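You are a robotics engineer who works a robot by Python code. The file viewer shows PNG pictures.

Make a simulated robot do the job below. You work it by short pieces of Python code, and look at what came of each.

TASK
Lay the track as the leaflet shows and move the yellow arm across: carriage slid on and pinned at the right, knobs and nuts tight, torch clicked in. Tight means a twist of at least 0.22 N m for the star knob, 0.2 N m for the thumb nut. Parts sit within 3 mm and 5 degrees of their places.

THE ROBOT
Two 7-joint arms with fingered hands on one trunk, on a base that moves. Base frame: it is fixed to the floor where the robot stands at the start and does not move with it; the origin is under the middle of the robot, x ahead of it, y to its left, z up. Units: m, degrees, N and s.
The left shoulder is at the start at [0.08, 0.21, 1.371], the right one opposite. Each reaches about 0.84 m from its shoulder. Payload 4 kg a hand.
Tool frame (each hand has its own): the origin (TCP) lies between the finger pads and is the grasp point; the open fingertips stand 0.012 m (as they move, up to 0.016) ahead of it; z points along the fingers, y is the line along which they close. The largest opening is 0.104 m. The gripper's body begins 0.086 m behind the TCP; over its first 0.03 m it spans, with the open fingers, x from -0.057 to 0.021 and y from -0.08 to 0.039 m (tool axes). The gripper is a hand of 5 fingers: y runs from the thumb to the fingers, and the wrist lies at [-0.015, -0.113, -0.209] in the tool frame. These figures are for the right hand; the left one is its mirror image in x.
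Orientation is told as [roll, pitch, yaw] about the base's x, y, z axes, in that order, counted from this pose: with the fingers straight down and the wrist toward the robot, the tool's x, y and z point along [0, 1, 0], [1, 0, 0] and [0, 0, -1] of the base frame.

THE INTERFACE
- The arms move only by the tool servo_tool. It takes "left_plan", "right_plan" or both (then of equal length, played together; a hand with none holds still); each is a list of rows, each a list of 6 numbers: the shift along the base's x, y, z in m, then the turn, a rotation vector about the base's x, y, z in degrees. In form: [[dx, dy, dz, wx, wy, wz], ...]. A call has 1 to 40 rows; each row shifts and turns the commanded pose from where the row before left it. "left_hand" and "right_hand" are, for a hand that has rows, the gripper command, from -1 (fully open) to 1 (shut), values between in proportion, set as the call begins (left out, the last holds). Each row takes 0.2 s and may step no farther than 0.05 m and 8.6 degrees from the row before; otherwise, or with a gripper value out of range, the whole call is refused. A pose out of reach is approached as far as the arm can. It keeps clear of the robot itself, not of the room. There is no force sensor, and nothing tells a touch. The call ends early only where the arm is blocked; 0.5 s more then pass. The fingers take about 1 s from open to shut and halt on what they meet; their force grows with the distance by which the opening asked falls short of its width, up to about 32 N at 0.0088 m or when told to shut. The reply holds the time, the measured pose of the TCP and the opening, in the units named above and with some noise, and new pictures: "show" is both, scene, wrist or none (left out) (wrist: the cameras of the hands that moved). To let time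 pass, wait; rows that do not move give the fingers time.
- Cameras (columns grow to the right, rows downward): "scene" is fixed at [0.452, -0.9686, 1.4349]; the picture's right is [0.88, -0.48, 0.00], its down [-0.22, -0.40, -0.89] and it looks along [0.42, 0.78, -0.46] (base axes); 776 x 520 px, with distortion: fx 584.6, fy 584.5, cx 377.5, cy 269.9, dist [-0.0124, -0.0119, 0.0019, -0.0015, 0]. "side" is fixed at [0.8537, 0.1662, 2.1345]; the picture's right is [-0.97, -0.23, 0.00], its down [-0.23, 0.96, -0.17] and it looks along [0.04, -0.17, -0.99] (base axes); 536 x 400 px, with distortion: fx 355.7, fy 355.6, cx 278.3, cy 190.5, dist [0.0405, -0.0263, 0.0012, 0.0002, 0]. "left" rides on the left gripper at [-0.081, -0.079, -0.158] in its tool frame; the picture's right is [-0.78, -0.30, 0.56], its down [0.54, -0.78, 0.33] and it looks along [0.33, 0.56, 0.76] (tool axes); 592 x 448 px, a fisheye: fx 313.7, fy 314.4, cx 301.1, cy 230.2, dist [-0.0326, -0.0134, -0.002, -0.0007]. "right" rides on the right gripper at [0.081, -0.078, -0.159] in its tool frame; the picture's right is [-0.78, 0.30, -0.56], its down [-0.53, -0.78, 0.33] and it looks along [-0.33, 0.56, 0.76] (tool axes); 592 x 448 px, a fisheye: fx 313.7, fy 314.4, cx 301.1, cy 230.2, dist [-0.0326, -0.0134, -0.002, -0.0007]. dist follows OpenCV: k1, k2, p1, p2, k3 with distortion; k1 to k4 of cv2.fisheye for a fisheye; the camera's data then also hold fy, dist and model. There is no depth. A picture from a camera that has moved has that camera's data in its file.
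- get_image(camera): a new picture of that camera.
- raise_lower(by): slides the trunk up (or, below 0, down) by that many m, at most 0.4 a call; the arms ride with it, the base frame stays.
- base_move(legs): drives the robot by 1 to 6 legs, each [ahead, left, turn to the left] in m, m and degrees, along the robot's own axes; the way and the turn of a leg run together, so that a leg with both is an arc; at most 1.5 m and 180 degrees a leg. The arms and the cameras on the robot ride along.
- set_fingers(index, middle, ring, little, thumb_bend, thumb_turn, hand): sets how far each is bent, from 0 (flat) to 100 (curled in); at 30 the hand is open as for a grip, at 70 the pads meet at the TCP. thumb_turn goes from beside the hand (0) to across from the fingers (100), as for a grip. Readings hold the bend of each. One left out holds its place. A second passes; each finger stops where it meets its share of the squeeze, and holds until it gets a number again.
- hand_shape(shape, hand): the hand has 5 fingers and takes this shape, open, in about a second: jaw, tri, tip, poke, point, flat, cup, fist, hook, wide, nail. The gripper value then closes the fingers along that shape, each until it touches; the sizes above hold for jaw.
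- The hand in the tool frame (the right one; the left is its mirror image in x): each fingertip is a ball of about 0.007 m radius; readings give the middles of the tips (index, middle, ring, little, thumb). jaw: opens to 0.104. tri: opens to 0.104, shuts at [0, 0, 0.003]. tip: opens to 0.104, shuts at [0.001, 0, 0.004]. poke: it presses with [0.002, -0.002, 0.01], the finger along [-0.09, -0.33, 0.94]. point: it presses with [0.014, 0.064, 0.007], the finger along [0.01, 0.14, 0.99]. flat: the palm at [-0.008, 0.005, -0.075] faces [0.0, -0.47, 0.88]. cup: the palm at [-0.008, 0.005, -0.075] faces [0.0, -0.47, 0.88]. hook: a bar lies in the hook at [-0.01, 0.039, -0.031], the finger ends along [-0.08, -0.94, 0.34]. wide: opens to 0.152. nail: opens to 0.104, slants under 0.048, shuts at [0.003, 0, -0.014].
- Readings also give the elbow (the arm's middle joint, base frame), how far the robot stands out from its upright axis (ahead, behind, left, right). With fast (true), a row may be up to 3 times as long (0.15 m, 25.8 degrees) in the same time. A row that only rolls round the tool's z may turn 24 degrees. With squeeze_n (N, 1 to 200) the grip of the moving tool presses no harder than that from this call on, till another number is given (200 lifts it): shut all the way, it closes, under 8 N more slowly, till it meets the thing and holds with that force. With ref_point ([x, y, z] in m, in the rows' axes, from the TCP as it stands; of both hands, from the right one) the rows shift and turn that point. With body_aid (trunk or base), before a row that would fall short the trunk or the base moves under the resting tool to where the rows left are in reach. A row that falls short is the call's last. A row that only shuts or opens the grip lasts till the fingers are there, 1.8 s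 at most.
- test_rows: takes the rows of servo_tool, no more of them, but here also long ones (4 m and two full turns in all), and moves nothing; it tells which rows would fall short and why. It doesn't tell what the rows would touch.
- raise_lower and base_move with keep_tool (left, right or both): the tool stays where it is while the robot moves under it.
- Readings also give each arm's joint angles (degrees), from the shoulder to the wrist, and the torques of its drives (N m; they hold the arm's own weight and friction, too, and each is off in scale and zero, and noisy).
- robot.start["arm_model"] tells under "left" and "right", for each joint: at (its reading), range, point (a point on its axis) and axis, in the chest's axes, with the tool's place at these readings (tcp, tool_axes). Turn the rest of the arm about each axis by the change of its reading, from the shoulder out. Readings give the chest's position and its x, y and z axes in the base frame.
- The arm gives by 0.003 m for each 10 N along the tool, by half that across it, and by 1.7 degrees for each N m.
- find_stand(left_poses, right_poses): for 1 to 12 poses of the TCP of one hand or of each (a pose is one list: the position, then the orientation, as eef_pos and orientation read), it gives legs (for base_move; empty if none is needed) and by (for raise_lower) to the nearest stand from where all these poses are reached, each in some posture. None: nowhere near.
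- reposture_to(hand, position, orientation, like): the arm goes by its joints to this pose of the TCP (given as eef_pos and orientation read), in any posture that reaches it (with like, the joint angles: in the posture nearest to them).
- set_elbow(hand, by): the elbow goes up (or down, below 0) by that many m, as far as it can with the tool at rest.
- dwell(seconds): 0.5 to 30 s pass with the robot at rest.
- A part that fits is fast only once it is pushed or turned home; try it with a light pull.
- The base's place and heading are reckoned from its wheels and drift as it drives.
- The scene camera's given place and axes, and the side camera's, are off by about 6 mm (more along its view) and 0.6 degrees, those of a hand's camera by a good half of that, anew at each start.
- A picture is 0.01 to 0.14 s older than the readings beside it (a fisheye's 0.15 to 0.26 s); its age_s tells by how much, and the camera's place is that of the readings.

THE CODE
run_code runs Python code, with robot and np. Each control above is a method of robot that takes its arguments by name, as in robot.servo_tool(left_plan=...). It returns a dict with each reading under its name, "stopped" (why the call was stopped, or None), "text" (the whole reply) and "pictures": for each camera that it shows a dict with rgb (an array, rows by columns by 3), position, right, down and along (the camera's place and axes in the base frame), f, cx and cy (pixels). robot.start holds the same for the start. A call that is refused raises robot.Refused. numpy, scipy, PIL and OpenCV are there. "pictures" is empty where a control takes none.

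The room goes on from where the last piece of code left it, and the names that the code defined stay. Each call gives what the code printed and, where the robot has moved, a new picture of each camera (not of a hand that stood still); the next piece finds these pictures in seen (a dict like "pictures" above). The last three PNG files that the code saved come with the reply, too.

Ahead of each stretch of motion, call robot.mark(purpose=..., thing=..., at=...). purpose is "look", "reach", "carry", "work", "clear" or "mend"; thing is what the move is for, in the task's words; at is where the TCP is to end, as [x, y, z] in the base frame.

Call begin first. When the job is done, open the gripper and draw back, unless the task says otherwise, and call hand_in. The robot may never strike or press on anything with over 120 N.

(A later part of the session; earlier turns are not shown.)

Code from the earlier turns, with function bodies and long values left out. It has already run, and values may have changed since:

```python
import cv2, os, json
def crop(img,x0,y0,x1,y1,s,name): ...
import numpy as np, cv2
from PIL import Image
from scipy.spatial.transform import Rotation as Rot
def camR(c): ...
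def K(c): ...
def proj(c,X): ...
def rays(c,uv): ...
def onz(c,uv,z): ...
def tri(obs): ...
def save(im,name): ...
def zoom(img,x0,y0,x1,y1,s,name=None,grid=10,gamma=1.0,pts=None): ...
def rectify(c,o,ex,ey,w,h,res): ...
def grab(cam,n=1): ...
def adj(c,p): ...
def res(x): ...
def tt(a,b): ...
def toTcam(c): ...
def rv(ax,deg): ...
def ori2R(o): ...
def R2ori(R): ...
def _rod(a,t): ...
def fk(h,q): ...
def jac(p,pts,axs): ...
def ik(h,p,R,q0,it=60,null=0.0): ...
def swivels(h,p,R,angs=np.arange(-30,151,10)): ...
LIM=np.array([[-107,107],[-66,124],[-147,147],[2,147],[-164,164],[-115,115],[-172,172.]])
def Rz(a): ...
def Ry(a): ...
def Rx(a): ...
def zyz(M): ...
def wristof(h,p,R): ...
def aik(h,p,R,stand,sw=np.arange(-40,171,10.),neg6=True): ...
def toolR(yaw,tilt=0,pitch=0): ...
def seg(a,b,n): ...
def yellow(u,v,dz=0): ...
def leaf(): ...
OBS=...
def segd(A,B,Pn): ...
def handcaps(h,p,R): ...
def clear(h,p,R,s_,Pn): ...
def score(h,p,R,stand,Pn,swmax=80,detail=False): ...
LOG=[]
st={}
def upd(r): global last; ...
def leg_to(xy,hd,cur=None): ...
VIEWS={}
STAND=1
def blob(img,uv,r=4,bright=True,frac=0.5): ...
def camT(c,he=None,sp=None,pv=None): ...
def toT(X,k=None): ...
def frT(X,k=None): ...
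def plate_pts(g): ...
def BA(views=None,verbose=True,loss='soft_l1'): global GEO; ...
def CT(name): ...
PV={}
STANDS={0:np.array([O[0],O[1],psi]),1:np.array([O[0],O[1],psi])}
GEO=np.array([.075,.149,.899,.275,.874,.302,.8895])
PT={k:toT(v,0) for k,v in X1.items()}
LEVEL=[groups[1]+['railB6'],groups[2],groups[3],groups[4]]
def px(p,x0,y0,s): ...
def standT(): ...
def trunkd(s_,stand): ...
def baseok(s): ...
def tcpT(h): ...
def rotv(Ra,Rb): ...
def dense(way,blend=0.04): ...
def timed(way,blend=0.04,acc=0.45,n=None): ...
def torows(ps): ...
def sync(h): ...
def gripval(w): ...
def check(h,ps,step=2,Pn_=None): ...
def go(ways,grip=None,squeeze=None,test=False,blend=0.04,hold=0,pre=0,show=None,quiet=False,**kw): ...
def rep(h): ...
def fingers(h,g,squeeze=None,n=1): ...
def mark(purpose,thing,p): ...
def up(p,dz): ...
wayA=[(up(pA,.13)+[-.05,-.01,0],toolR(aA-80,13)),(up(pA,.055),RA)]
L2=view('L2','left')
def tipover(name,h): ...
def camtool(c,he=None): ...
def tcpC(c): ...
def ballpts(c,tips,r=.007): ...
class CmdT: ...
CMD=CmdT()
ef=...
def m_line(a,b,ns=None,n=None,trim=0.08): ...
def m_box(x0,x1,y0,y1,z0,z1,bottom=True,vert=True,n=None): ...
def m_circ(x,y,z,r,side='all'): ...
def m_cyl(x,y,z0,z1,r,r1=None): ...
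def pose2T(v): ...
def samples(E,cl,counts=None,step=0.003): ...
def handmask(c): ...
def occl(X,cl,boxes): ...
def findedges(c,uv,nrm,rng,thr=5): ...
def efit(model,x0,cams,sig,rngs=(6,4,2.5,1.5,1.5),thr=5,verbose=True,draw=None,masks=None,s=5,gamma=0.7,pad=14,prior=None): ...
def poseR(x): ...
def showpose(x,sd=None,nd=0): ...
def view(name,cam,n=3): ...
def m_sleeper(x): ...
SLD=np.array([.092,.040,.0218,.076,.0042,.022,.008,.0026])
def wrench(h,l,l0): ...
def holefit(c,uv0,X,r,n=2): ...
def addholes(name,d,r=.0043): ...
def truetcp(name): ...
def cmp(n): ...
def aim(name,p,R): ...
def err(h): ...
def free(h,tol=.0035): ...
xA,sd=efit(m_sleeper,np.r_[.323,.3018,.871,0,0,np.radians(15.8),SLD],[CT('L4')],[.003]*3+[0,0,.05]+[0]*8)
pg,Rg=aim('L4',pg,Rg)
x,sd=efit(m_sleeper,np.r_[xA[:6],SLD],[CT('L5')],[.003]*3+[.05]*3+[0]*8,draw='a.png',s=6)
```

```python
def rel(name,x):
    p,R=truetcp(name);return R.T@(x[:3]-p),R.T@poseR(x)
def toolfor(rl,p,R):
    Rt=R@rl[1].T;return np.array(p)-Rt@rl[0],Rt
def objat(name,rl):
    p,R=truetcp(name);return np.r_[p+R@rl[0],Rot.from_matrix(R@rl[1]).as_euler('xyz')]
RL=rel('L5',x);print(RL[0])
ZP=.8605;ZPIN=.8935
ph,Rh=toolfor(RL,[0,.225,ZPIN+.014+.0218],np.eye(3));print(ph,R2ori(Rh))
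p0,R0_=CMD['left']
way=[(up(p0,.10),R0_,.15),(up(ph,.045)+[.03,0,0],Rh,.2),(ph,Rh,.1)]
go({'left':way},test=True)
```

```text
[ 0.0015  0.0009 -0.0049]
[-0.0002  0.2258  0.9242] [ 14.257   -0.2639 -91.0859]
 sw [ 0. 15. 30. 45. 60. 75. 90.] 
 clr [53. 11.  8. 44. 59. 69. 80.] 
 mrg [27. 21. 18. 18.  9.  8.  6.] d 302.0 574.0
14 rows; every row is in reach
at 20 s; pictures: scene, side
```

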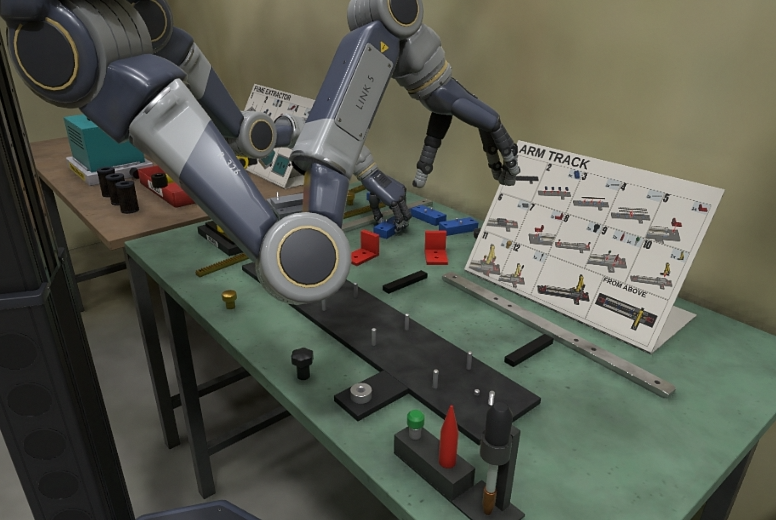

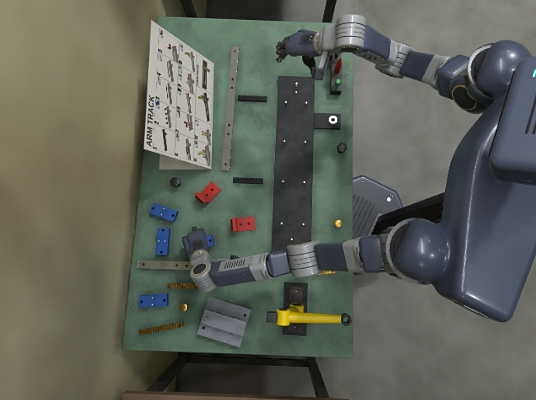

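```python
def chestT():
    Rc=Rz(-STANDS[STAND][2])@np.array(st['chest axes']).T;U,_,Vt=np.linalg.svd(Rc);return toT(st['chest position']),U@Vt
def simq(h,ps,q0=None):
    pc,Rc=chestT();q=np.array(st[h+'_joint angles'] if q0 is None else q0,float);Q=[]
    for a,b in zip(ps,ps[1:]):
        for t in(.25,.5,.75,1):
            p=a[0]+(b[0]-a[0])*t;R=Rot.from_rotvec(rotv(a[1],b[1])*t).as_matrix()@a[1]
            q,e=ik(h,Rc.T@(p-pc),Rc.T@R,q,20)
        Q.append((q.copy(),e))
    return Q
c1=(toT([0.9394,-0.0236,1.162]),Rz(-STANDS[1][2])@ori2R([0,.1,-14.2]))
ps=timed([c1]+wayA);Q=simq('left',ps,[-4.2,29.9,-1.1,121.1,-2.9,-114.1,3.3]);print(Q[-1],L2['tips'].shape,[25.9,38.6,5.8,51.4,31.4,-69.8,-88.0])
def simcheck(h,ps,q0=None,every=2,pr=True):
    pc,Rc=chestT();Pn_=np.vstack(list(OBS.values()));Q=simq(h,ps,q0);rows=[]
    for (q,e),(p,R) in zip(Q,ps[1:]):
        pts=fk(h,q)[2]@Rc.T+pc;a=dict(S=pts[1],E=pts[3][None],W=pts[5]);rows.append((clear(h,p,R,a,Pn_)[0],np.minimum(q-LIM[:,0],LIM[:,1]-q).min(),e,pts[3],q))
    i=np.argmin([r[0] for r in rows]);j=np.argmin([r[1] for r in rows])
    print(' sim: min clr',round(rows[i][0],3),'at row',i,'elbow',rows[i][3].round(2),'| min margin',round(rows[j][1]),'at',j,rows[j][4].round(),'| max err',round(max(r[2] for r in rows),4),'| end',rows[-1][4].round(),rows[-1][3].round(2))
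    return rows
rows=simcheck('left',timed([CMD['left']]+way))
for r in rows: print(round(r[0],3),r[3].round(2),r[4].round())
```

```text
(array([ 25.5948,  38.7765,   6.1389,  50.8699,  31.0735, -69.5379, -88.1537]), np.float64(3.323740429328481e-05)) (5, 3) [25.9, 38.6, 5.8, 51.4, 31.4, -69.8, -88.0]
 sim: min clr 0.084 at row 0 elbow [-0.03  0.34  1.15] | min margin 19 at 9 [ 29.   1.   4. 106.  39. -96. -94.] | max err 0.0001 | end [  29.  -16.    3.  110.   40.  -87. -103.] [-0.33  0.3   1.09]
0.084 [-0.03  0.34  1.15] [  33.   45.    7.   30.   35.  -64. -106.]
0.09 [-0.04  0.34  1.14] [  33.   44.    7.   38.   34.  -69. -102.]
0.096 [-0.04  0.34  1.14] [ 33.  43.   6.  44.  33. -74. -98.]
0.099 [-0.06  0.33  1.13] [ 32.  40.   6.  55.  33. -80. -94.]
0.097 [-0.08  0.33  1.11] [ 32.  33.   6.  66.  34. -85. -93.]
0.098 [-0.12  0.32  1.09] [ 31.  26.   5.  75.  35. -88. -93.]
0.101 [-0.15  0.32  1.08] [ 31.  20.   5.  84.  36. -91. -93.]
0.105 [-0.18  0.32  1.07] [ 30.  14.   5.  92.  37. -93. -93.]
0.101 [-0.21  0.31  1.07] [ 30.   8.   4.  99.  38. -95. -93.]
0.101 [-0.25  0.31  1.07] [ 29.   1.   4. 106.  39. -96. -94.]
0.104 [-0.28  0.31  1.07] [ 29.  -6.   3. 111.  39. -95. -95.]
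0.11 [-0.31  0.31  1.08] [ 29. -11.   3. 112.  39. -92. -98.]
0.112 [-0.32  0.3   1.08] [  29.  -14.    3.  111.   40.  -89. -101.]
0.107 [-0.33  0.3   1.09] [  29.  -16.    3.  110.   40.  -87. -103.]
at 20 s; pictures: none, as the robot has not moved
```

```python
def sim(ways,blend=.04):
    return {h:simcheck(h,timed([CMD[h]]+list(w),blend)) for h,w in ways.items()}
def safego(ways,minclr=.02,**kw):
    S=sim(ways,kw.get('blend',.04))
    for h,rows in S.items():
        if min(r[0] for r in rows)<minclr or max(r[2] for r in rows)>.001: raise RuntimeError('unsafe '+h)
    return go(ways,**kw)
mark('carry','blue sleeper',toolfor(RL,[0,.225,ZP+.0218],np.eye(3))[0])
safego({'left':way})
L6=view('L6','left')
zoom(L6['rgb'],180,0,592,448,3,'a.png',20,.6,pts=proj(CT('L6'),list(plate_pts(GEO).values())))
```

```text
sim: min clr 0.084 at row 0 elbow [-0.03  0.34  1.15] | min margin 19 at 9 [ 29.   1.   4. 106.  39. -96. -94.] | max err 0.0001 | end [  29.  -16.    3.  110.   40.  -87. -103.] [-0.33  0.3   1.09]
left t 22.8 p [ -2.1 226.4 925.5] err mm [-1.9  0.6  1.3] deg [-0.14 -0.24  0.06] w 0.0335 elbow [-0.33  0.3   1.09] q [28.8, -16.3, 4.0, 110.7, 40.2, -87.3, -103.1] cz 1.3689
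at 23 s; pictures: scene, left, side, a.png
```

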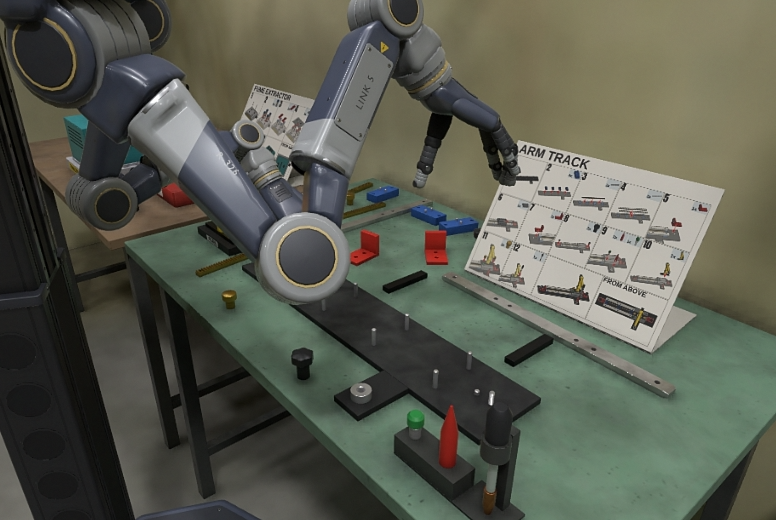

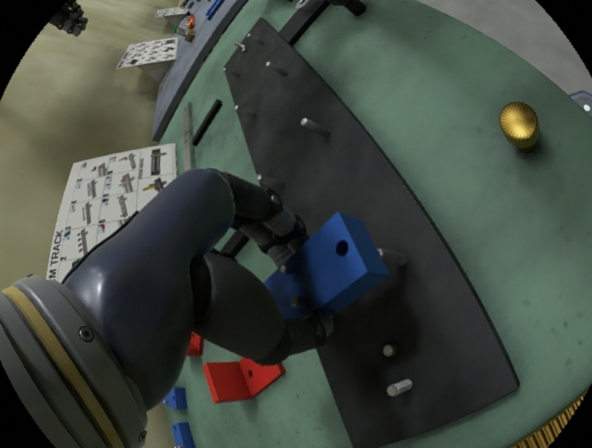

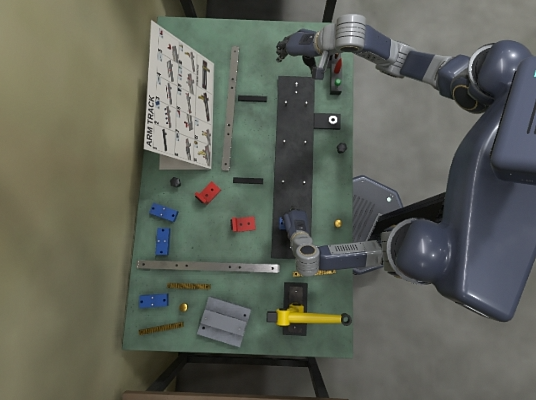

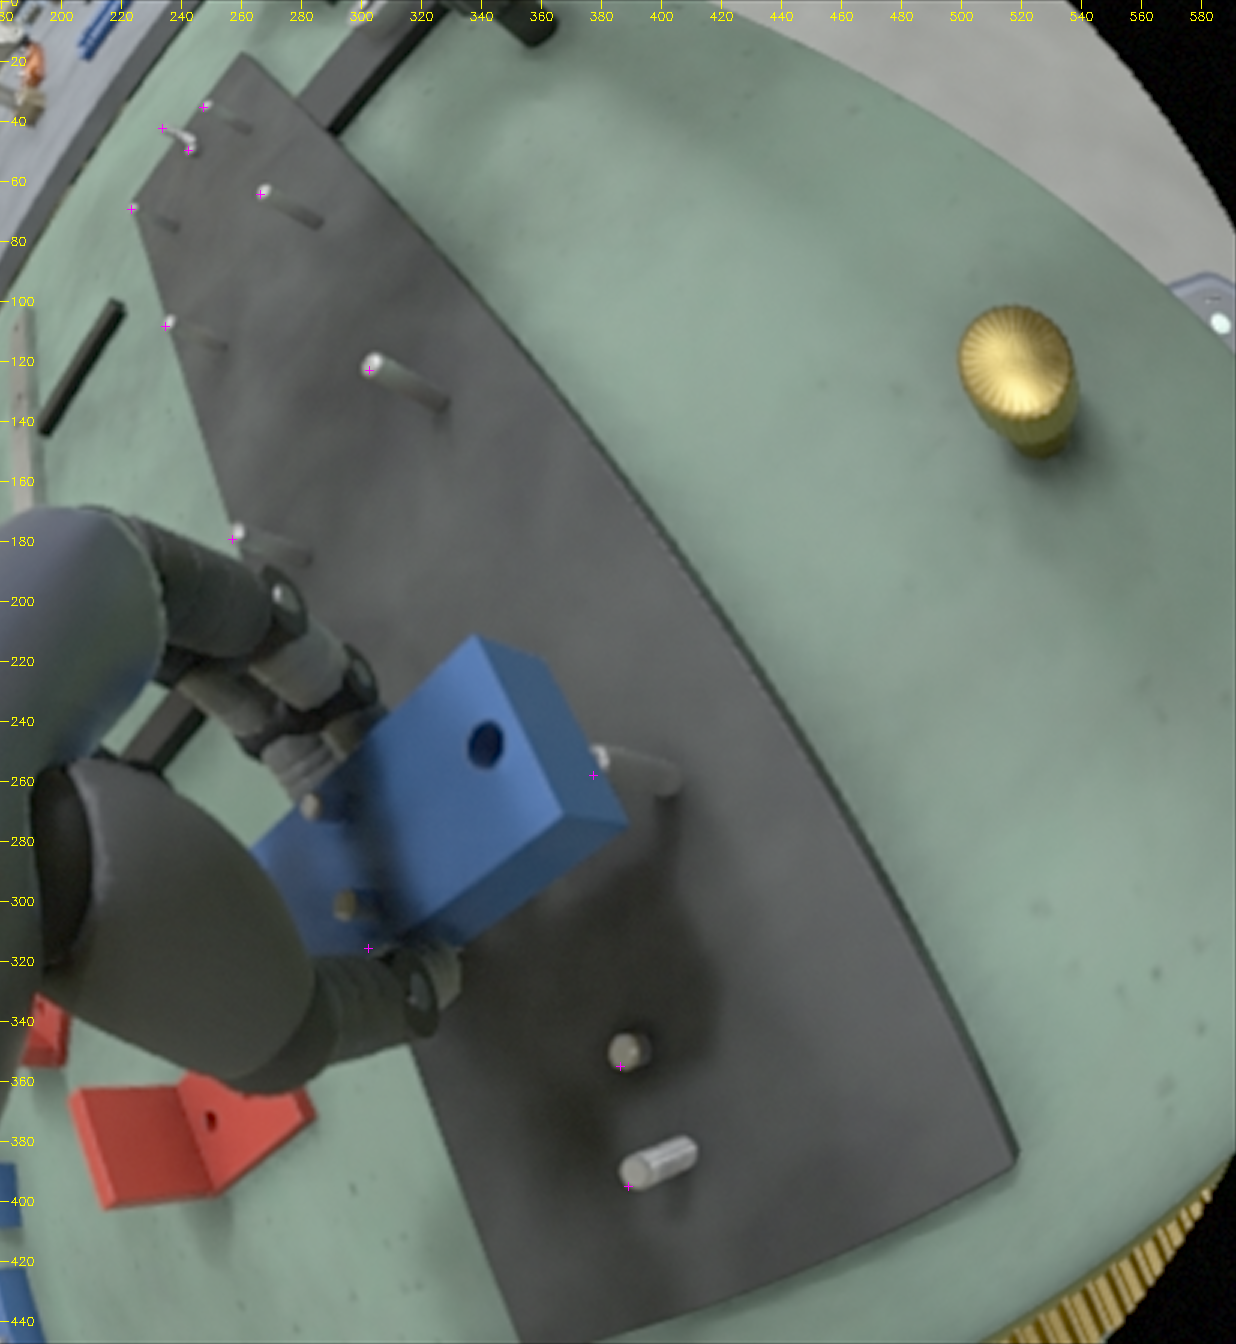

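```python
o={k:px(p,180,0,3) for k,p in dict(P2n=(372,363),P3n=(263,191),P4n=(208,104),P2f=(237,532),P3f=(170,322),P4f=(133,207),sL=(622,1051),stL=(635,1172),plLn=(1014,1163),plRf=(131,203),rA2=(211,1121)).items()}
o['plLn']=px((1012,1165),180,0,3)
L6['obs']=o
BA(verbose=2);cmp('L6')
PLATE_PINS=True;SHOW_PINS={k:True for k in plate_pts(GEO)}
def m_plate(x):
    W,L,T,g,pt,ph,pr,sv,sh,sr,tv,th,tr=x[6:19]
    E=m_box(-W/2,W/2,-L/2,L/2,-T,0,vert=False)
    E=[e for i,e in enumerate(E) if i not in(2,6)]
    for (a,b) in((-L/2,-.197),(-.142,L/2)):
        E+=[m_line([-W/2,a,-T],[-W/2,b,-T],[np.array([-1,0,0]),np.array([0,0,-1])]),m_line([-W/2,a,0],[-W/2,b,0],[np.array([-1,0,0]),np.array([0,0,1])])]
    for i in range(4):
        for s,k in((-1,'n'),(1,'f')):
            if SHOW_PINS['P%d%s'%(i+1,k)]: E+=m_cyl(s*g/2,pt*(1.5-i),.004,ph-.002,pr)+m_circ(s*g/2,pt*(1.5-i),ph-.001,pr*.95,'far')
    for s,k in((1,'L'),(-1,'R')):
        if SHOW_PINS['s'+k]: E+=m_circ(0,s*sv,sh-.001,sr*.95,'far')+m_cyl(0,s*sv,.001,sh-.002,sr)
        if SHOW_PINS['st'+k]: E+=m_circ(0,s*tv,th-.001,tr*.95,'far')+m_cyl(0,s*tv,.002,th-.002,tr)
    return x[:3],poseR(x),E,[(-W/2,W/2,-L/2,L/2,-T,0)],OCC
xs,sd=efit(m_sleeper,np.r_[objat('L6',RL),SLD],[CT('L6')],[.002]*3+[.03]*3+[0]*8,draw='b.png',s=6);showpose(xs[:6],sd)
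OCC=[(xs[:3],poseR(xs),[(-.048,.048,-.022,.022,-.024,.002)])]
PLD=np.array([.14,.688,.008,.076,.15,.033,.0035,.277,.008,.0035,.3048,.0235,.0035])
L6['dark']=True
xp,sd=efit(m_plate,np.r_[0,0,ZP,0,0,0,PLD],[CT('L6')],[.002]*3+[.004]*3+[0,0,.002,0,0,.002,.001,.0005,.002,.001,.0005,.002,.001],rngs=(4,2.5,1.5,1.5),thr=3,draw='a.png',s=3);showpose(xp,sd)
```

```text
rms 0.53 GEO [ 75.87 149.95 893.46 276.74 868.78 304.65 883.83] sd [0.14 0.16 1.08 0.36 1.12 0.4  1.11]
scene [ 4.6  0.9 -7.1] [ 0.04  0.12 -0.16] sd [2.8 1.9 2.2] [0.15 0.19 0.17]
side [-1.4  5.8 -1.9] [0.09 0.1  0.12] sd [3.6 3.4 2. ] [0.19 0.21 0.2 ]
left [0.1 0.6 3.6] [-0.34  0.08 -0.08] sd [0.6 0.6 1.2] [0.11 0.1  0.1 ]
right [0.4 3.6 4.9] [-0.06  0.48 -0.3 ] sd [0.7 0.7 1.3] [0.14 0.13 0.13]
stand 0 [ 871.5 -157.6] 11.02 sd [1.3 1.5] 0.15
stand 1 [ 868.  -158.2] 10.65 sd [1.  0.8] 0.13
L4 10 rms px 0.09 pv [-0.01 -3.26  0.63] [ 0.05 -0.01 -0.02] {}
L6 11 rms px 0.23 pv [0.61 1.28 0.6 ] [-0.01 -0.17  0.04] {}
L6 [  0.3 227.1 926.3] cmd [ 0.4 -0.6 -2.1] [-0.02  0.43 -0.04] cam [-1.  -1.3 -1. ] [ 0.01  0.17 -0.04] read [-1.5 -0.1 -0.8] [-0.17  0.19  0.02]
n 110 of 113 mad 0.11 inl 0.95
pos [  0.37 227.1  930.86] rpy [-0.24 -0.53 -0.09] dims [] sd [0.23 0.26 0.43] [0.32 0.3  0.22]
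n 475 of 512 mad 0.21 inl 0.75
pos [  0.27   0.49 861.73] rpy [0.05 0.24 0.12] dims [140.   688.     7.24  76.   150.    33.28   4.08 276.75   9.33   3.69 304.39  22.76   3.99] sd [0.09 0.1  0.2 ] [0.03 0.13 0.02]
at 23 s; pictures: b.png, a.png
```

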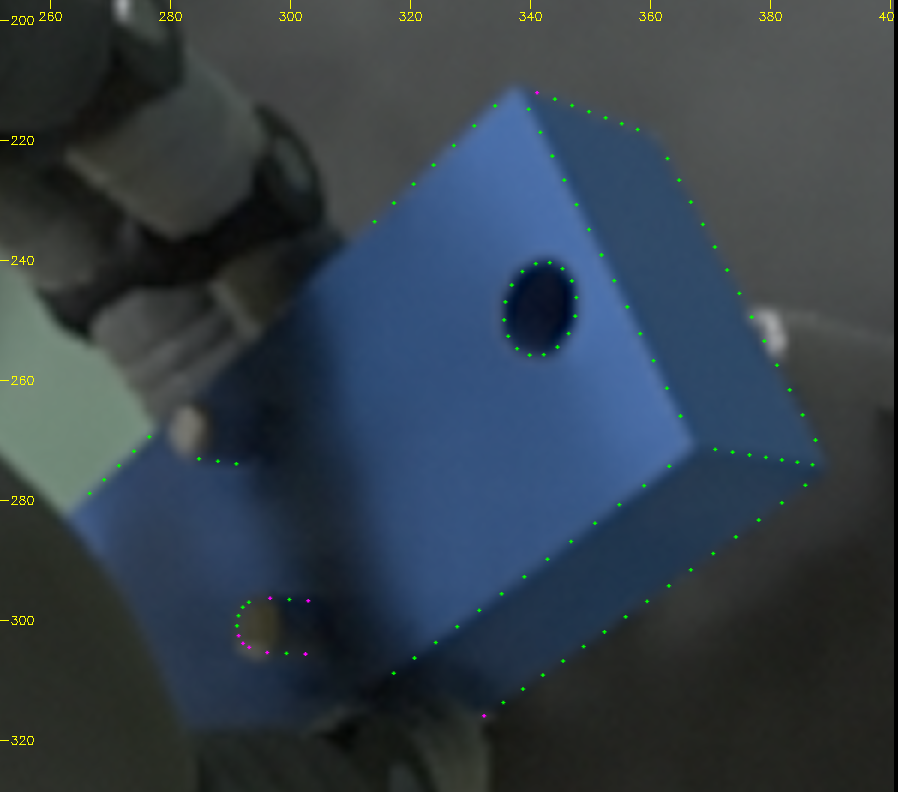

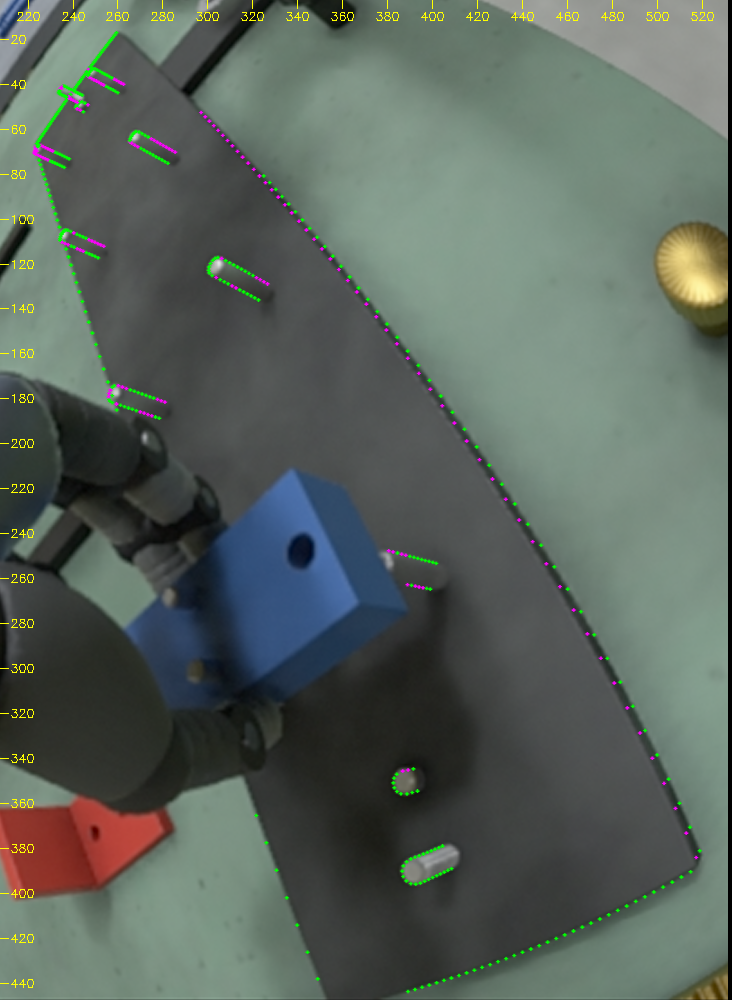

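```python
ef=ef.replace("prior=None):","prior=None,cadj=None):").replace("""    x0=np.array(x0,float);x=x0.copy();sig=np.array(sig,float);fr=""","""    n0=len(x0);cams0=cams;model0=model
    if cadj:
        x0=np.r_[x0,np.zeros(6*len(cams))];sig=np.r_[sig,np.tile([cadj[0]]*3+[np.radians(cadj[1])]*3,len(cams))];model=lambda x:model0(x[:n0])
    getc=lambda x,i:(adj(cams0[i],x[n0+6*i:n0+6*i+6]) if cadj else cams0[i])
    x0=np.array(x0,float);x=x0.copy();sig=np.array(sig,float);fr=""").replace("""        for c,mk in zip(cams,masks):
""","""        for ci,mk in enumerate(masks):
            c=getc(x,ci)
""").replace("""            for c,cn,ok,m,n,V,ID,wt in D:
""","""            for ci,(c,cn,ok,m,n,V,ID,wt) in enumerate(D):
                c=getc(x,ci)
""").replace("""        for c,cn,ok,m,n,V,ID,_ in D:
""","""        for ci,(c,cn,ok,m,n,V,ID,_) in enumerate(D):
            c=getc(x,ci)
""").replace("    return x,sd\n","    global LASTADJ\n    LASTADJ=x[n0:].reshape(-1,6)\n    return x[:n0],sd[:n0]\n")
# drop inner edges whose side face is under about 3.5 px wide
ef=ef.replace("~((dd.min(1)>0)&(dd.min(1)<0.10))","~((dd.min(1)>0)&(dd.min(1)*THICK*314/np.linalg.norm(cl-x,axis=1)<3.5))")
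ef="THICK=0.022\n"+ef
open('ef.py','w').write(ef); exec(ef)
for n,h in(('L1','left'),('L0','left'),('R1','right'),('R0','right')): VIEWS[n]['tips']=np.array(robot.start[h+'_fingertips'])
THICK=.01;L6['dark']=False
PLD=np.array([.14,.688,.01,.076,.15,.033,.004,.277,.008,.004,.3048,.023,.004])
cs=[CT(n) for n in('L6','L1','R1','L0','R0','S0')]
xp,sd=efit(m_plate,np.r_[0,0,ZP,0,0,0,PLD],cs,[0]*6+[.001,.001,.002,0,0,.002,.001,.0005,.002,.001,.0005,.002,.001],rngs=(2.5,1.5,1.5),thr=4,cadj=(.001,.1));showpose(xp);print(sd[6:]*1000);print(LASTADJ*[1000,1000,1000,57,57,57])
PLD=xp[6:].copy()
xp,sd=efit(m_plate,np.r_[0,0,ZP,0,0,0,PLD],[CT('L6')],[.002]*3+[.004]*3+[0]*13,rngs=(3,1.5,1.5),thr=3,draw='a.png',s=3);showpose(xp[:6],sd)
THICK=.022
xs,sd=efit(m_sleeper,np.r_[objat('L6',RL),SLD],[CT('L6')],[.002]*3+[.03]*3+[0]*8);showpose(xs[:6],sd)
print(poseR(xp).T@(xs[:3]-xp[:3]),Rot.from_matrix(poseR(xp).T@poseR(xs)).as_euler('xyz',degrees=True))
```

```text
n 2555 of 2628 mad 0.14 inl 0.89
pos [  0.    0.  860.5] rpy [0. 0. 0.] dims [140.44 689.94   8.34  76.   150.    34.2    3.   276.98   9.56   3.32 304.76  23.81   3.56]
[0.1652 0.3056 0.2589 0.     0.     0.1905 0.0426 0.1833 0.3563 0.161  0.1592 0.3626 0.1089]
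[[-0.4965 -0.0552 -0.0762  0.0604 -0.0147 -0.0484]
 [ 0.0457 -0.0937 -0.3834 -0.0044  0.042   0.0292]
 [ 0.0507  0.1766 -0.3773 -0.0488  0.0291  0.0071]
 [ 0.6326 -0.3821 -1.6195  0.0281  0.0212  0.0272]
 [ 0.2544 -0.0809 -0.8608  0.0045  0.0134  0.0303]
 [ 1.4022  0.5459 -0.5217 -0.0083  0.0343  0.0238]]
n 438 of 470 mad 0.24 inl 0.71
pos [  0.76  -0.03 860.84] rpy [-0.07  0.06  0.05] dims [] sd [0.08 0.07 0.13] [0.03 0.11 0.02]
n 110 of 113 mad 0.11 inl 0.95
pos [  0.37 227.1  930.86] rpy [-0.24 -0.53 -0.09] dims [] sd [0.23 0.26 0.43] [0.32 0.3  0.22]
[-0.0003  0.227   0.0703] [-0.1734 -0.5889 -0.1459]
at 23 s; pictures: a.png
```

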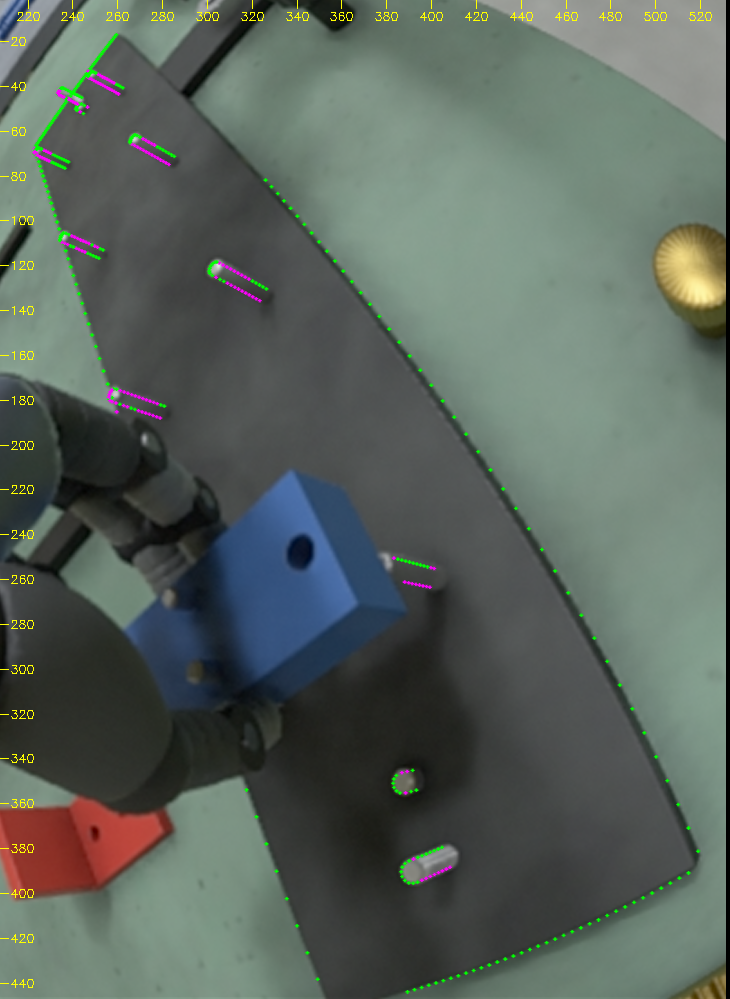

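```python
PLD=np.array([.1402,.690,.008,.076,.15,.034,.004,.277,.0093,.004,.3048,.0235,.004])
def reg(name,model=None,draw=None,rngs=(6,3,1.5,1.5),sig=(.003,.3),verbose=True):
    """place the picture's camera by the base plate"""
    global THICK
    THICK=.008;c=CT(name);keep=dict(SHOW_PINS)
    for k,X in plate_pts(GEO).items(): SHOW_PINS[k]=keep[k] and np.linalg.norm(X-c['position'])<.36
    x,sd=efit(model or m_plate,np.r_[0,0,ZP,0,0,0,PLD],[c],[0]*19,rngs=rngs,thr=3,draw=draw,s=3,cadj=sig,verbose=verbose)
    SHOW_PINS.update(keep);THICK=.022
    a=LASTADJ[0];pv=PV.get(name,np.zeros(6));PV[name]=np.r_[pv[:3]+a[:3],(Rot.from_rotvec(a[3:])*Rot.from_rotvec(pv[3:])).as_rotvec()]
    if verbose: cmp(name)
def objmove(name,x,p,R):
    """commanded TCP pose that takes the object seen at x in this picture to p,R"""
    return aim(name,*toolfor(rel(name,x),p,R))
reg('L6')
xs,sd=efit(m_sleeper,np.r_[objat('L6',RL),SLD],[CT('L6')],[.002]*3+[.03]*3+[0]*8);showpose(xs[:6],sd)
RL=rel('L6',xs);ZPIN=ZP+.034
p1,R1_=objmove('L6',xs,[0,.225,ZPIN-.005+.0218],np.eye(3));print(p1-CMD['left'][0])
go({'left':[(up(p1,.011),R1_,.03,.003),(p1,R1_,.02)]})
L7=view('L7','left');OCC=[(objat('L7',RL)[:3],np.eye(3),[(-.048,.048,-.022,.022,-.024,.002)])]
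reg('L7')
xs,sd=efit(m_sleeper,np.r_[objat('L7',RL),SLD],[CT('L7')],[.002]*3+[.03]*3+[0]*8,draw='a.png',s=6,pad=35);showpose(xs[:6],sd);print(rel('L7',xs)[0]-RL[0],st['left_joint torques'],LOG[-2]['left_joint torques'])
```

```text
n 275 of 294 mad 0.13 inl 0.88
L6 [  0.2 227.2 926.2] cmd [ 0.5 -0.7 -2. ] [-0.08  0.3   0.02] cam [-0.9 -1.3 -0.8] [-0.04  0.04  0.03] read [-1.4 -0.1 -0.7] [-0.22  0.06  0.09]
n 110 of 113 mad 0.11 inl 0.95
pos [  0.26 227.12 930.73] rpy [-0.19 -0.4  -0.16] dims [] sd [0.22 0.26 0.43] [0.32 0.3  0.22]
[-0.0003 -0.0021 -0.0194]
left t 24.1 p [ -0.2 224.4 910. ] err mm [-0.6 -0.1  5.2] deg [-0.02 -0.35 -0.1 ] w 0.0339 elbow [-0.33  0.3   1.09] q [28.3, -16.5, 3.4, 107.9, 39.8, -84.6, -104.0] cz 1.3713
n 242 of 252 mad 0.1 inl 0.85
L7 [ -1.3 224.6 910.5] cmd [ 1.7 -0.1 -5.7] [-0.17  0.19  0.16] cam [ 1.8 -0.4 -1.1] [-0.09 -0.2   0.09] read [ 1.1 -0.2 -0.5] [-0.2  -0.15  0.06]
n 103 of 109 mad 0.1 inl 0.97
pos [ -1.39 224.56 915.6 ] rpy [ 0.28 -0.39 -0.2 ] dims [] sd [0.2  0.24 0.39] [0.3  0.3  0.23]
[-0.     -0.0001 -0.0006] [0.11, -0.06, -0.26, 2.64, 0.01, 0.24, -0.07] [0.04, 1.53, -0.58, 5.31, 1.05, 0.3, -0.11]
at 24 s; pictures: scene, left, side, a.png
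```

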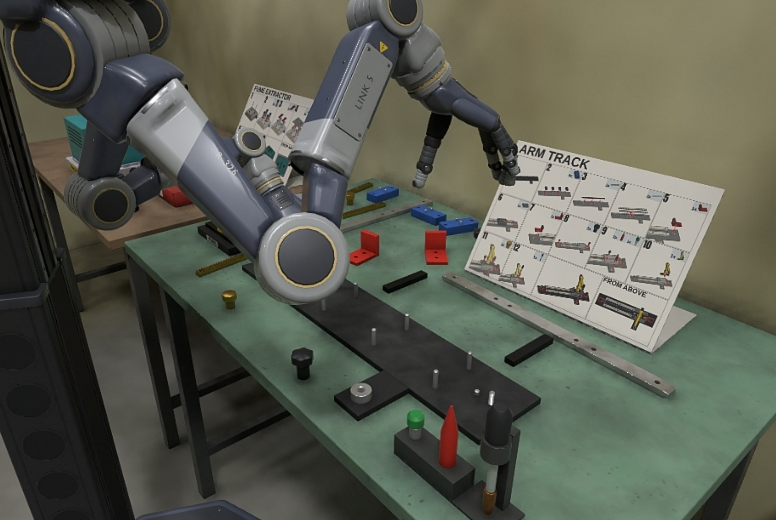

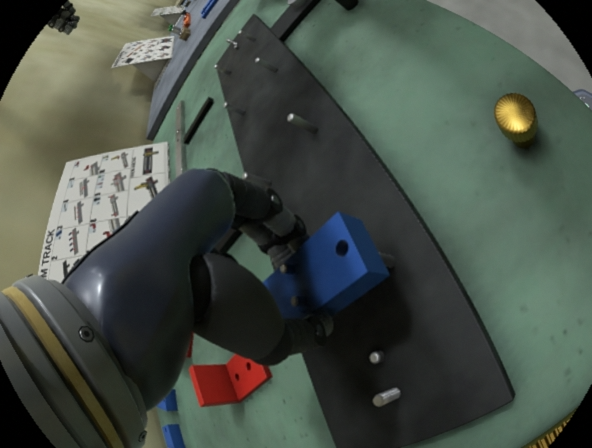

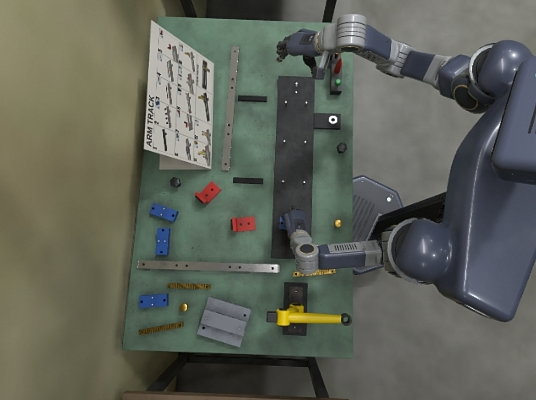

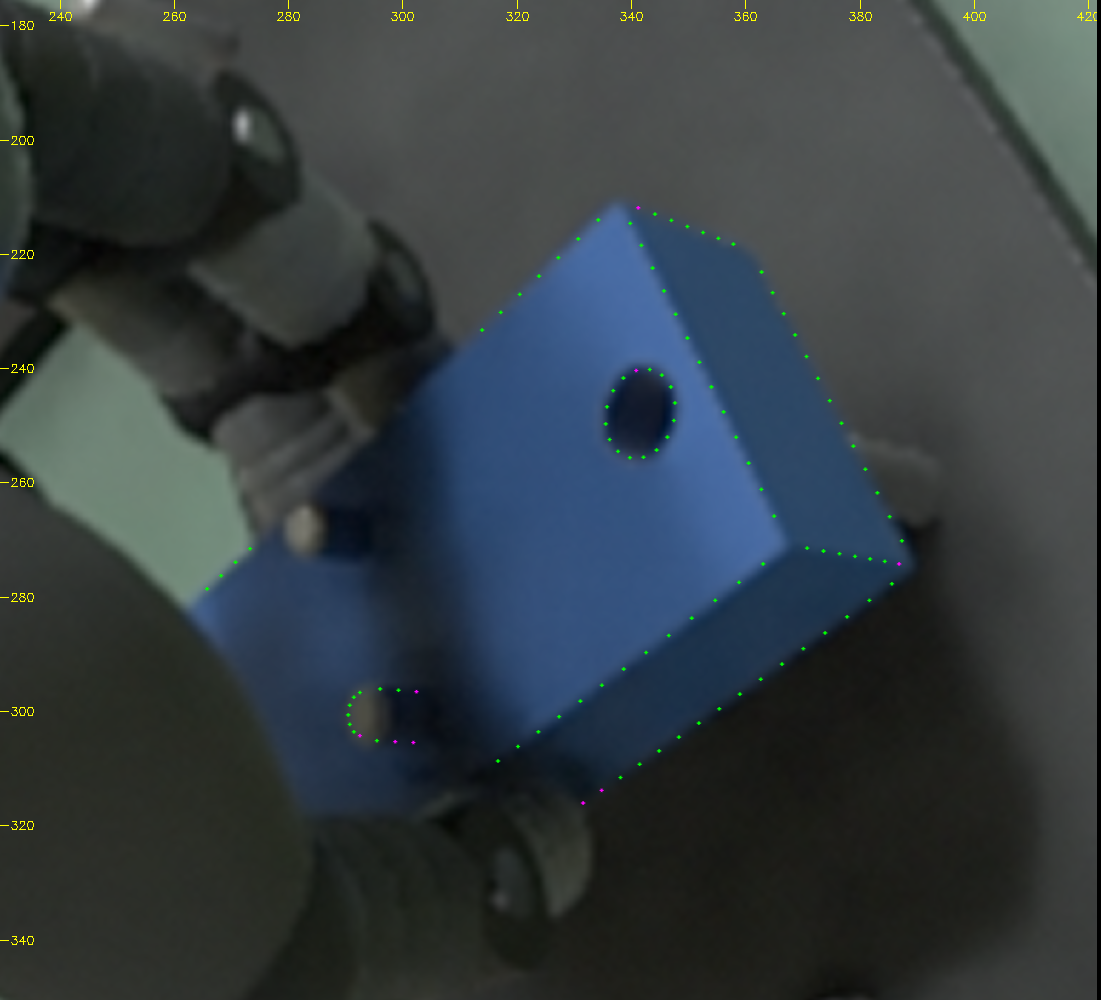

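```python
def nudge(h,d,v=.02,rot=None,**kw):
    p,R=CMD[h];return go({h:[(p+np.array(d)/1000,R if rot is None else Rot.from_rotvec(np.radians(rot)).as_matrix()@R,v)]},**kw)
NV=[10]
def look(h,model,dims,rl,draw='a.png',occ=None,sig=None,pad=30,s=5,regmodel=None,rngs=(6,4,2.5,1.5,1.5),thr=5):
    global OCC
    NV[0]+=1;n='%s%d'%(h[0].upper(),NV[0]);view(n,h)
    x0=objat(n,rl);mo=model(np.r_[x0,dims]);OCC=[(mo[0],mo[1],[np.array(b)+np.tile([-.002,.002],3) for b in (occ or mo[3])])]
    reg(n,regmodel,draw='r.png' if draw=='both' else None)
    x,sd=efit(model,np.r_[objat(n,rl),dims],[CT(n)],(sig or [.002]*3+[.03]*3)+[0]*len(dims),rngs=rngs,thr=thr,draw='a.png' if draw else None,s=s,pad=pad);showpose(x[:6],sd)
    r=rel(n,x);print(' slip mm',((r[0]-rl[0])*1000).round(1),'deg',np.degrees(rotv(rl[1],r[1])).round(1),'torq',st[h+'_joint torques'])
    return n,x
mark('work','blue sleeper',toolfor(RL,[0,.225,ZP+.0218],np.eye(3))[0])
nudge('left',[1.6,.4,1.])
n,xs=look('left',m_sleeper,SLD,RL)
```

```text
left t 24.5 p [  0.3 224.3 910. ] err mm [-1.7 -0.5  4.2] deg [-0.02 -0.25 -0.1 ] w 0.0336 elbow [-0.33  0.31  1.09] q [28.3, -16.3, 3.4, 107.9, 39.7, -84.8, -103.8] cz 1.3711
n 243 of 255 mad 0.12 inl 0.87
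L11 [ -1.4 224.4 909.9] cmd [ 3.5  0.4 -4.1] [-0.16  0.37  0.07] cam [ 1.4 -0.9  1.6] [-0.02 -0.02 -0.02] read [ 1.8 -0.1  0.1] [-0.18  0.12 -0.03]
n 105 of 108 mad 0.12 inl 0.96
pos [ -1.39 224.48 915.63] rpy [ 0.36 -0.33 -0.26] dims [] sd [0.2  0.23 0.38] [0.29 0.3  0.23]
 slip mm [ 0.3 -0.1 -1.2] deg [0.2 0.3 0.3] torq [-0.03, 1.12, -0.29, 2.65, 0.16, 0.68, -0.09]
at 24 s; pictures: scene, side, a.png
```

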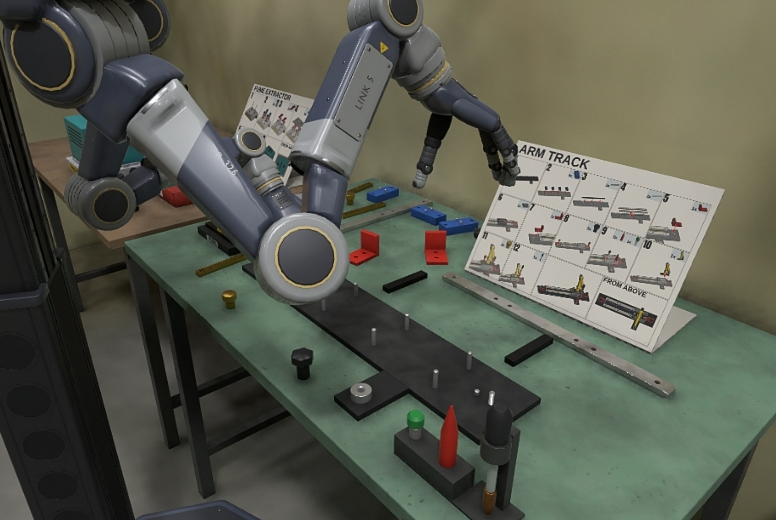

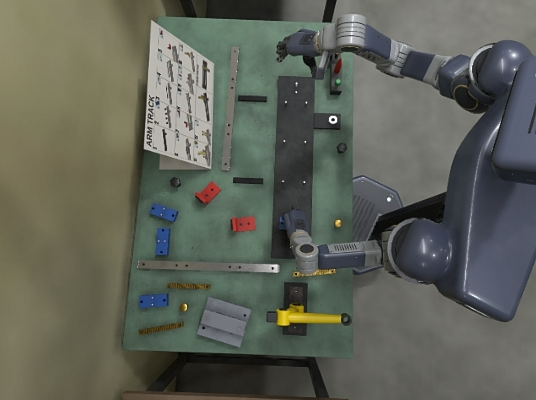

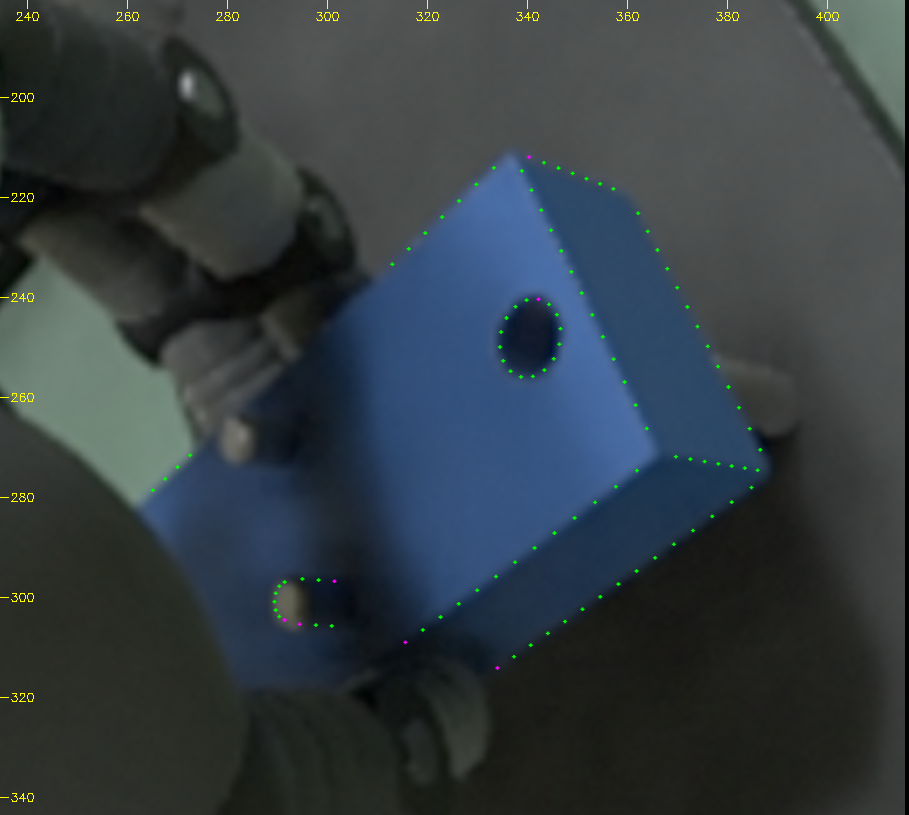

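```python
SLD[2]=.022;PLD[2]=.0095
nudge('left',[0,0,8])
n,xs=look('left',m_sleeper,SLD,RL,draw=None)
```

```text
left t 25.6 p [  1.2 226.3 915.3] err mm [-0.8  1.5  1.5] deg [ 0.28 -0.15 -0.2 ] w 0.0329 elbow [-0.33  0.31  1.09] q [28.2, -16.0, 3.6, 108.6, 39.7, -85.9, -103.2] cz 1.3707
n 254 of 271 mad 0.16 inl 0.85
L12 [  0.  225.  914.9] cmd [ 2.  -0.1 -1.1] [-0.26  0.15  0.07] cam [2.4 0.1 0.3] [-0.01  0.   -0.05] read [1.2 1.4 0.4] [ 0.01  0.   -0.13]
n 102 of 110 mad 0.12 inl 0.95
pos [  0.25 224.73 919.16] rpy [-0.07  0.09 -0.03] dims [] sd [0.21 0.25 0.43] [0.3  0.31 0.22]
 slip mm [0.1 0.1 0.3] deg [-0.2  0.1 -0.1] torq [0.29, 2.42, 0.1, 5.54, 1.09, 0.13, -0.11]
at 26 s; pictures: scene, left, side
```

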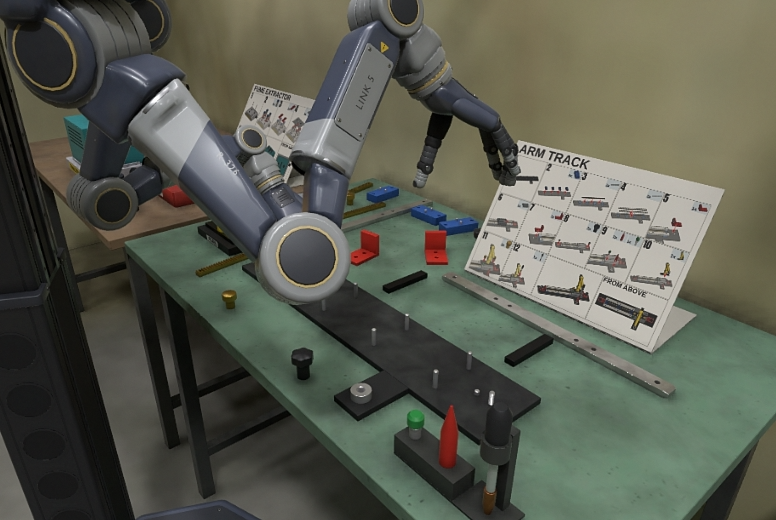

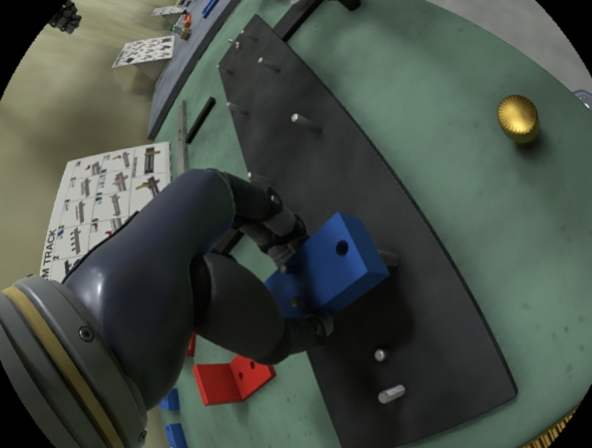

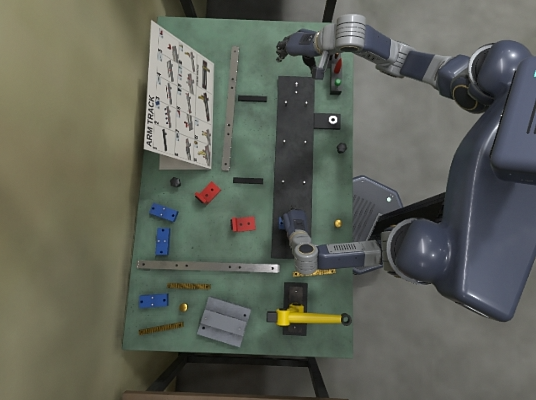

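```python
nudge('left',[.4,.1,-8.5],v=.015)
n,xs=look('left',m_sleeper,SLD,RL,draw=None)
```

```text
left t 26.5 p [  1.3 225.  905.5] err mm [-1.2  0.1  0.2] deg [ 0.18 -0.05 -0.2 ] w 0.0329 elbow [-0.33  0.3   1.09] q [28.2, -15.9, 3.7, 107.0, 39.8, -84.7, -104.2] cz 1.3708
n 243 of 258 mad 0.16 inl 0.86
L13 [  0.8 225.5 909.6] cmd [ 1.6 -0.6 -4.4] [-0.17  0.17  0.11] cam [ 0.9 -0.  -2.7] [-0.15  0.    0.07] read [ 0.5 -0.5 -4.1] [ 0.02  0.12 -0.09]
n 106 of 110 mad 0.14 inl 0.93
pos [  1.02 225.35 914.29] rpy [-0.24  0.63 -0.05] dims [] sd [0.22 0.26 0.46] [0.31 0.32 0.23]
 slip mm [ 0.2  0.1 -0.1] deg [-0.3 -0.5 -0.1] torq [0.46, 1.69, 0.27, 5.06, 0.58, 0.06, -0.04]
at 27 s; pictures: scene, left, side
```

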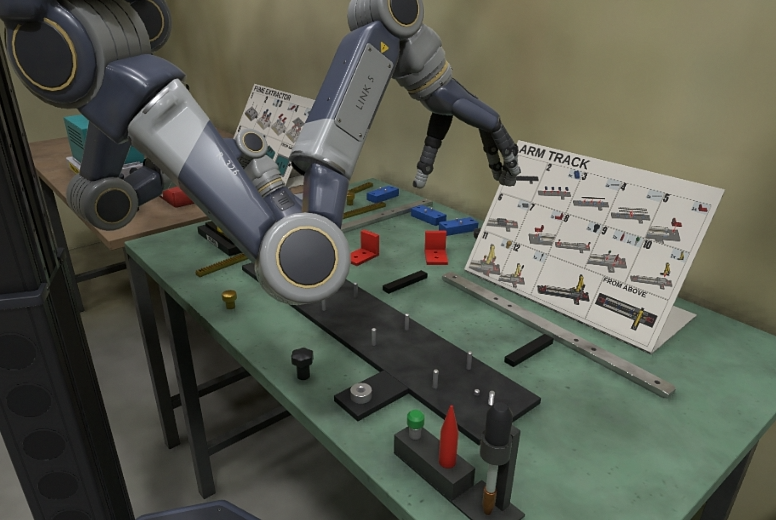

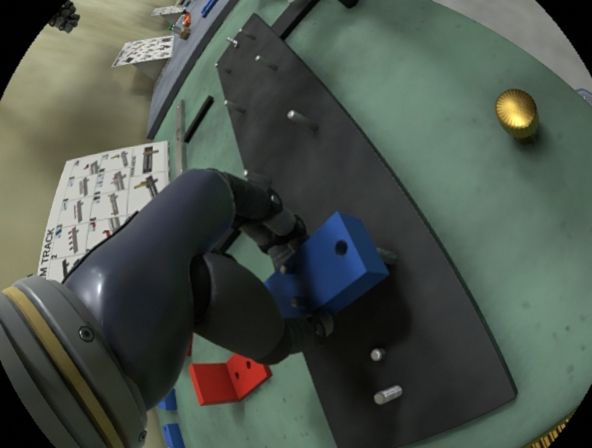

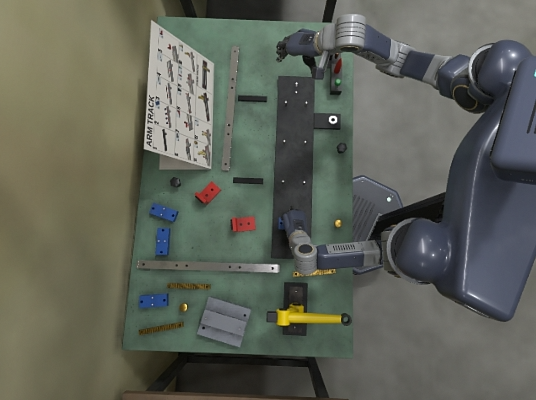

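```python
print(st['t'],seen['left']['age_s'],seen['left']['position'],VIEWS[n]['position'])
for i in range(3):
    r=robot.get_image(camera='left');c=r['pictures']['left'];print(c['age_s'],c['position'],np.abs(c['rgb']-VIEWS[n]['rgb']).mean())
n,xs=look('left',m_sleeper,SLD,RL,draw=None)
import glob
fs=sorted(glob.glob('pics/*_left.json'))[-14:]
for f in fs:
    j=json.load(open(f));im=np.array(Image.open(f[:-5]+'.png').convert('RGB'),np.float32);print(f,j.get('age_s'),j['position'],np.abs(cv2.GaussianBlur(im-VIEWS[n]['rgb'],(0,0),1.5)).max().round(1))
```

```text
26.5 0.26 [0.6996 0.1219 1.041 ] [0.6996 0.1219 1.041 ]
0.26 [0.6996 0.1219 1.041 ] 1.0220064
0.26 [0.6996 0.1219 1.041 ] 3.5983493
0.26 [0.6996 0.1219 1.041 ] 1.8482947
n 241 of 258 mad 0.15 inl 0.87
L14 [  0.8 225.5 909.6] cmd [ 1.6 -0.6 -4.4] [-0.17  0.16  0.11] cam [ 0.9 -0.  -2.7] [-0.16 -0.    0.07] read [ 0.5 -0.5 -4.1] [ 0.01  0.11 -0.09]
n 105 of 110 mad 0.14 inl 0.94
pos [  1.   225.35 914.29] rpy [-0.23  0.67 -0.04] dims [] sd [0.22 0.25 0.45] [0.3  0.32 0.23]
 slip mm [ 0.1  0.1 -0.1] deg [-0.3 -0.5 -0.1] torq [0.46, 1.69, 0.27, 5.06, 0.58, 0.06, -0.04]
pics/108_left.json 0.231 [0.7006, 0.1212, 1.0496] 171.7
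pics/109_left.json 0.231 [0.7006, 0.1212, 1.0496] 170.4
pics/110_left.json 0.231 [0.7006, 0.1212, 1.0496] 173.8
pics/111_left.json 0.231 [0.7006, 0.1212, 1.0496] 171.0
pics/113_left.json 0.26 [0.6996, 0.1219, 1.041] 22.6
pics/114_left.json 0.26 [0.6996, 0.1219, 1.041] 5.4
pics/115_left.json 0.26 [0.6996, 0.1219, 1.041] 8.9
pics/116_left.json 0.26 [0.6996, 0.1219, 1.041] 18.5
pics/117_left.json 0.26 [0.6996, 0.1219, 1.041] 6.4
pics/118_left.json 0.26 [0.6996, 0.1219, 1.041] 2.7
pics/119_left.json 0.26 [0.6996, 0.1219, 1.041] 3.5
pics/120_left.json 0.26 [0.6996, 0.1219, 1.041] 5.2
pics/121_left.json 0.26 [0.6996, 0.1219, 1.041] 1.6
pics/122_left.json 0.26 [0.6996, 0.1219, 1.041] 5.8
at 27 s; pictures: none, as the robot has not moved
```

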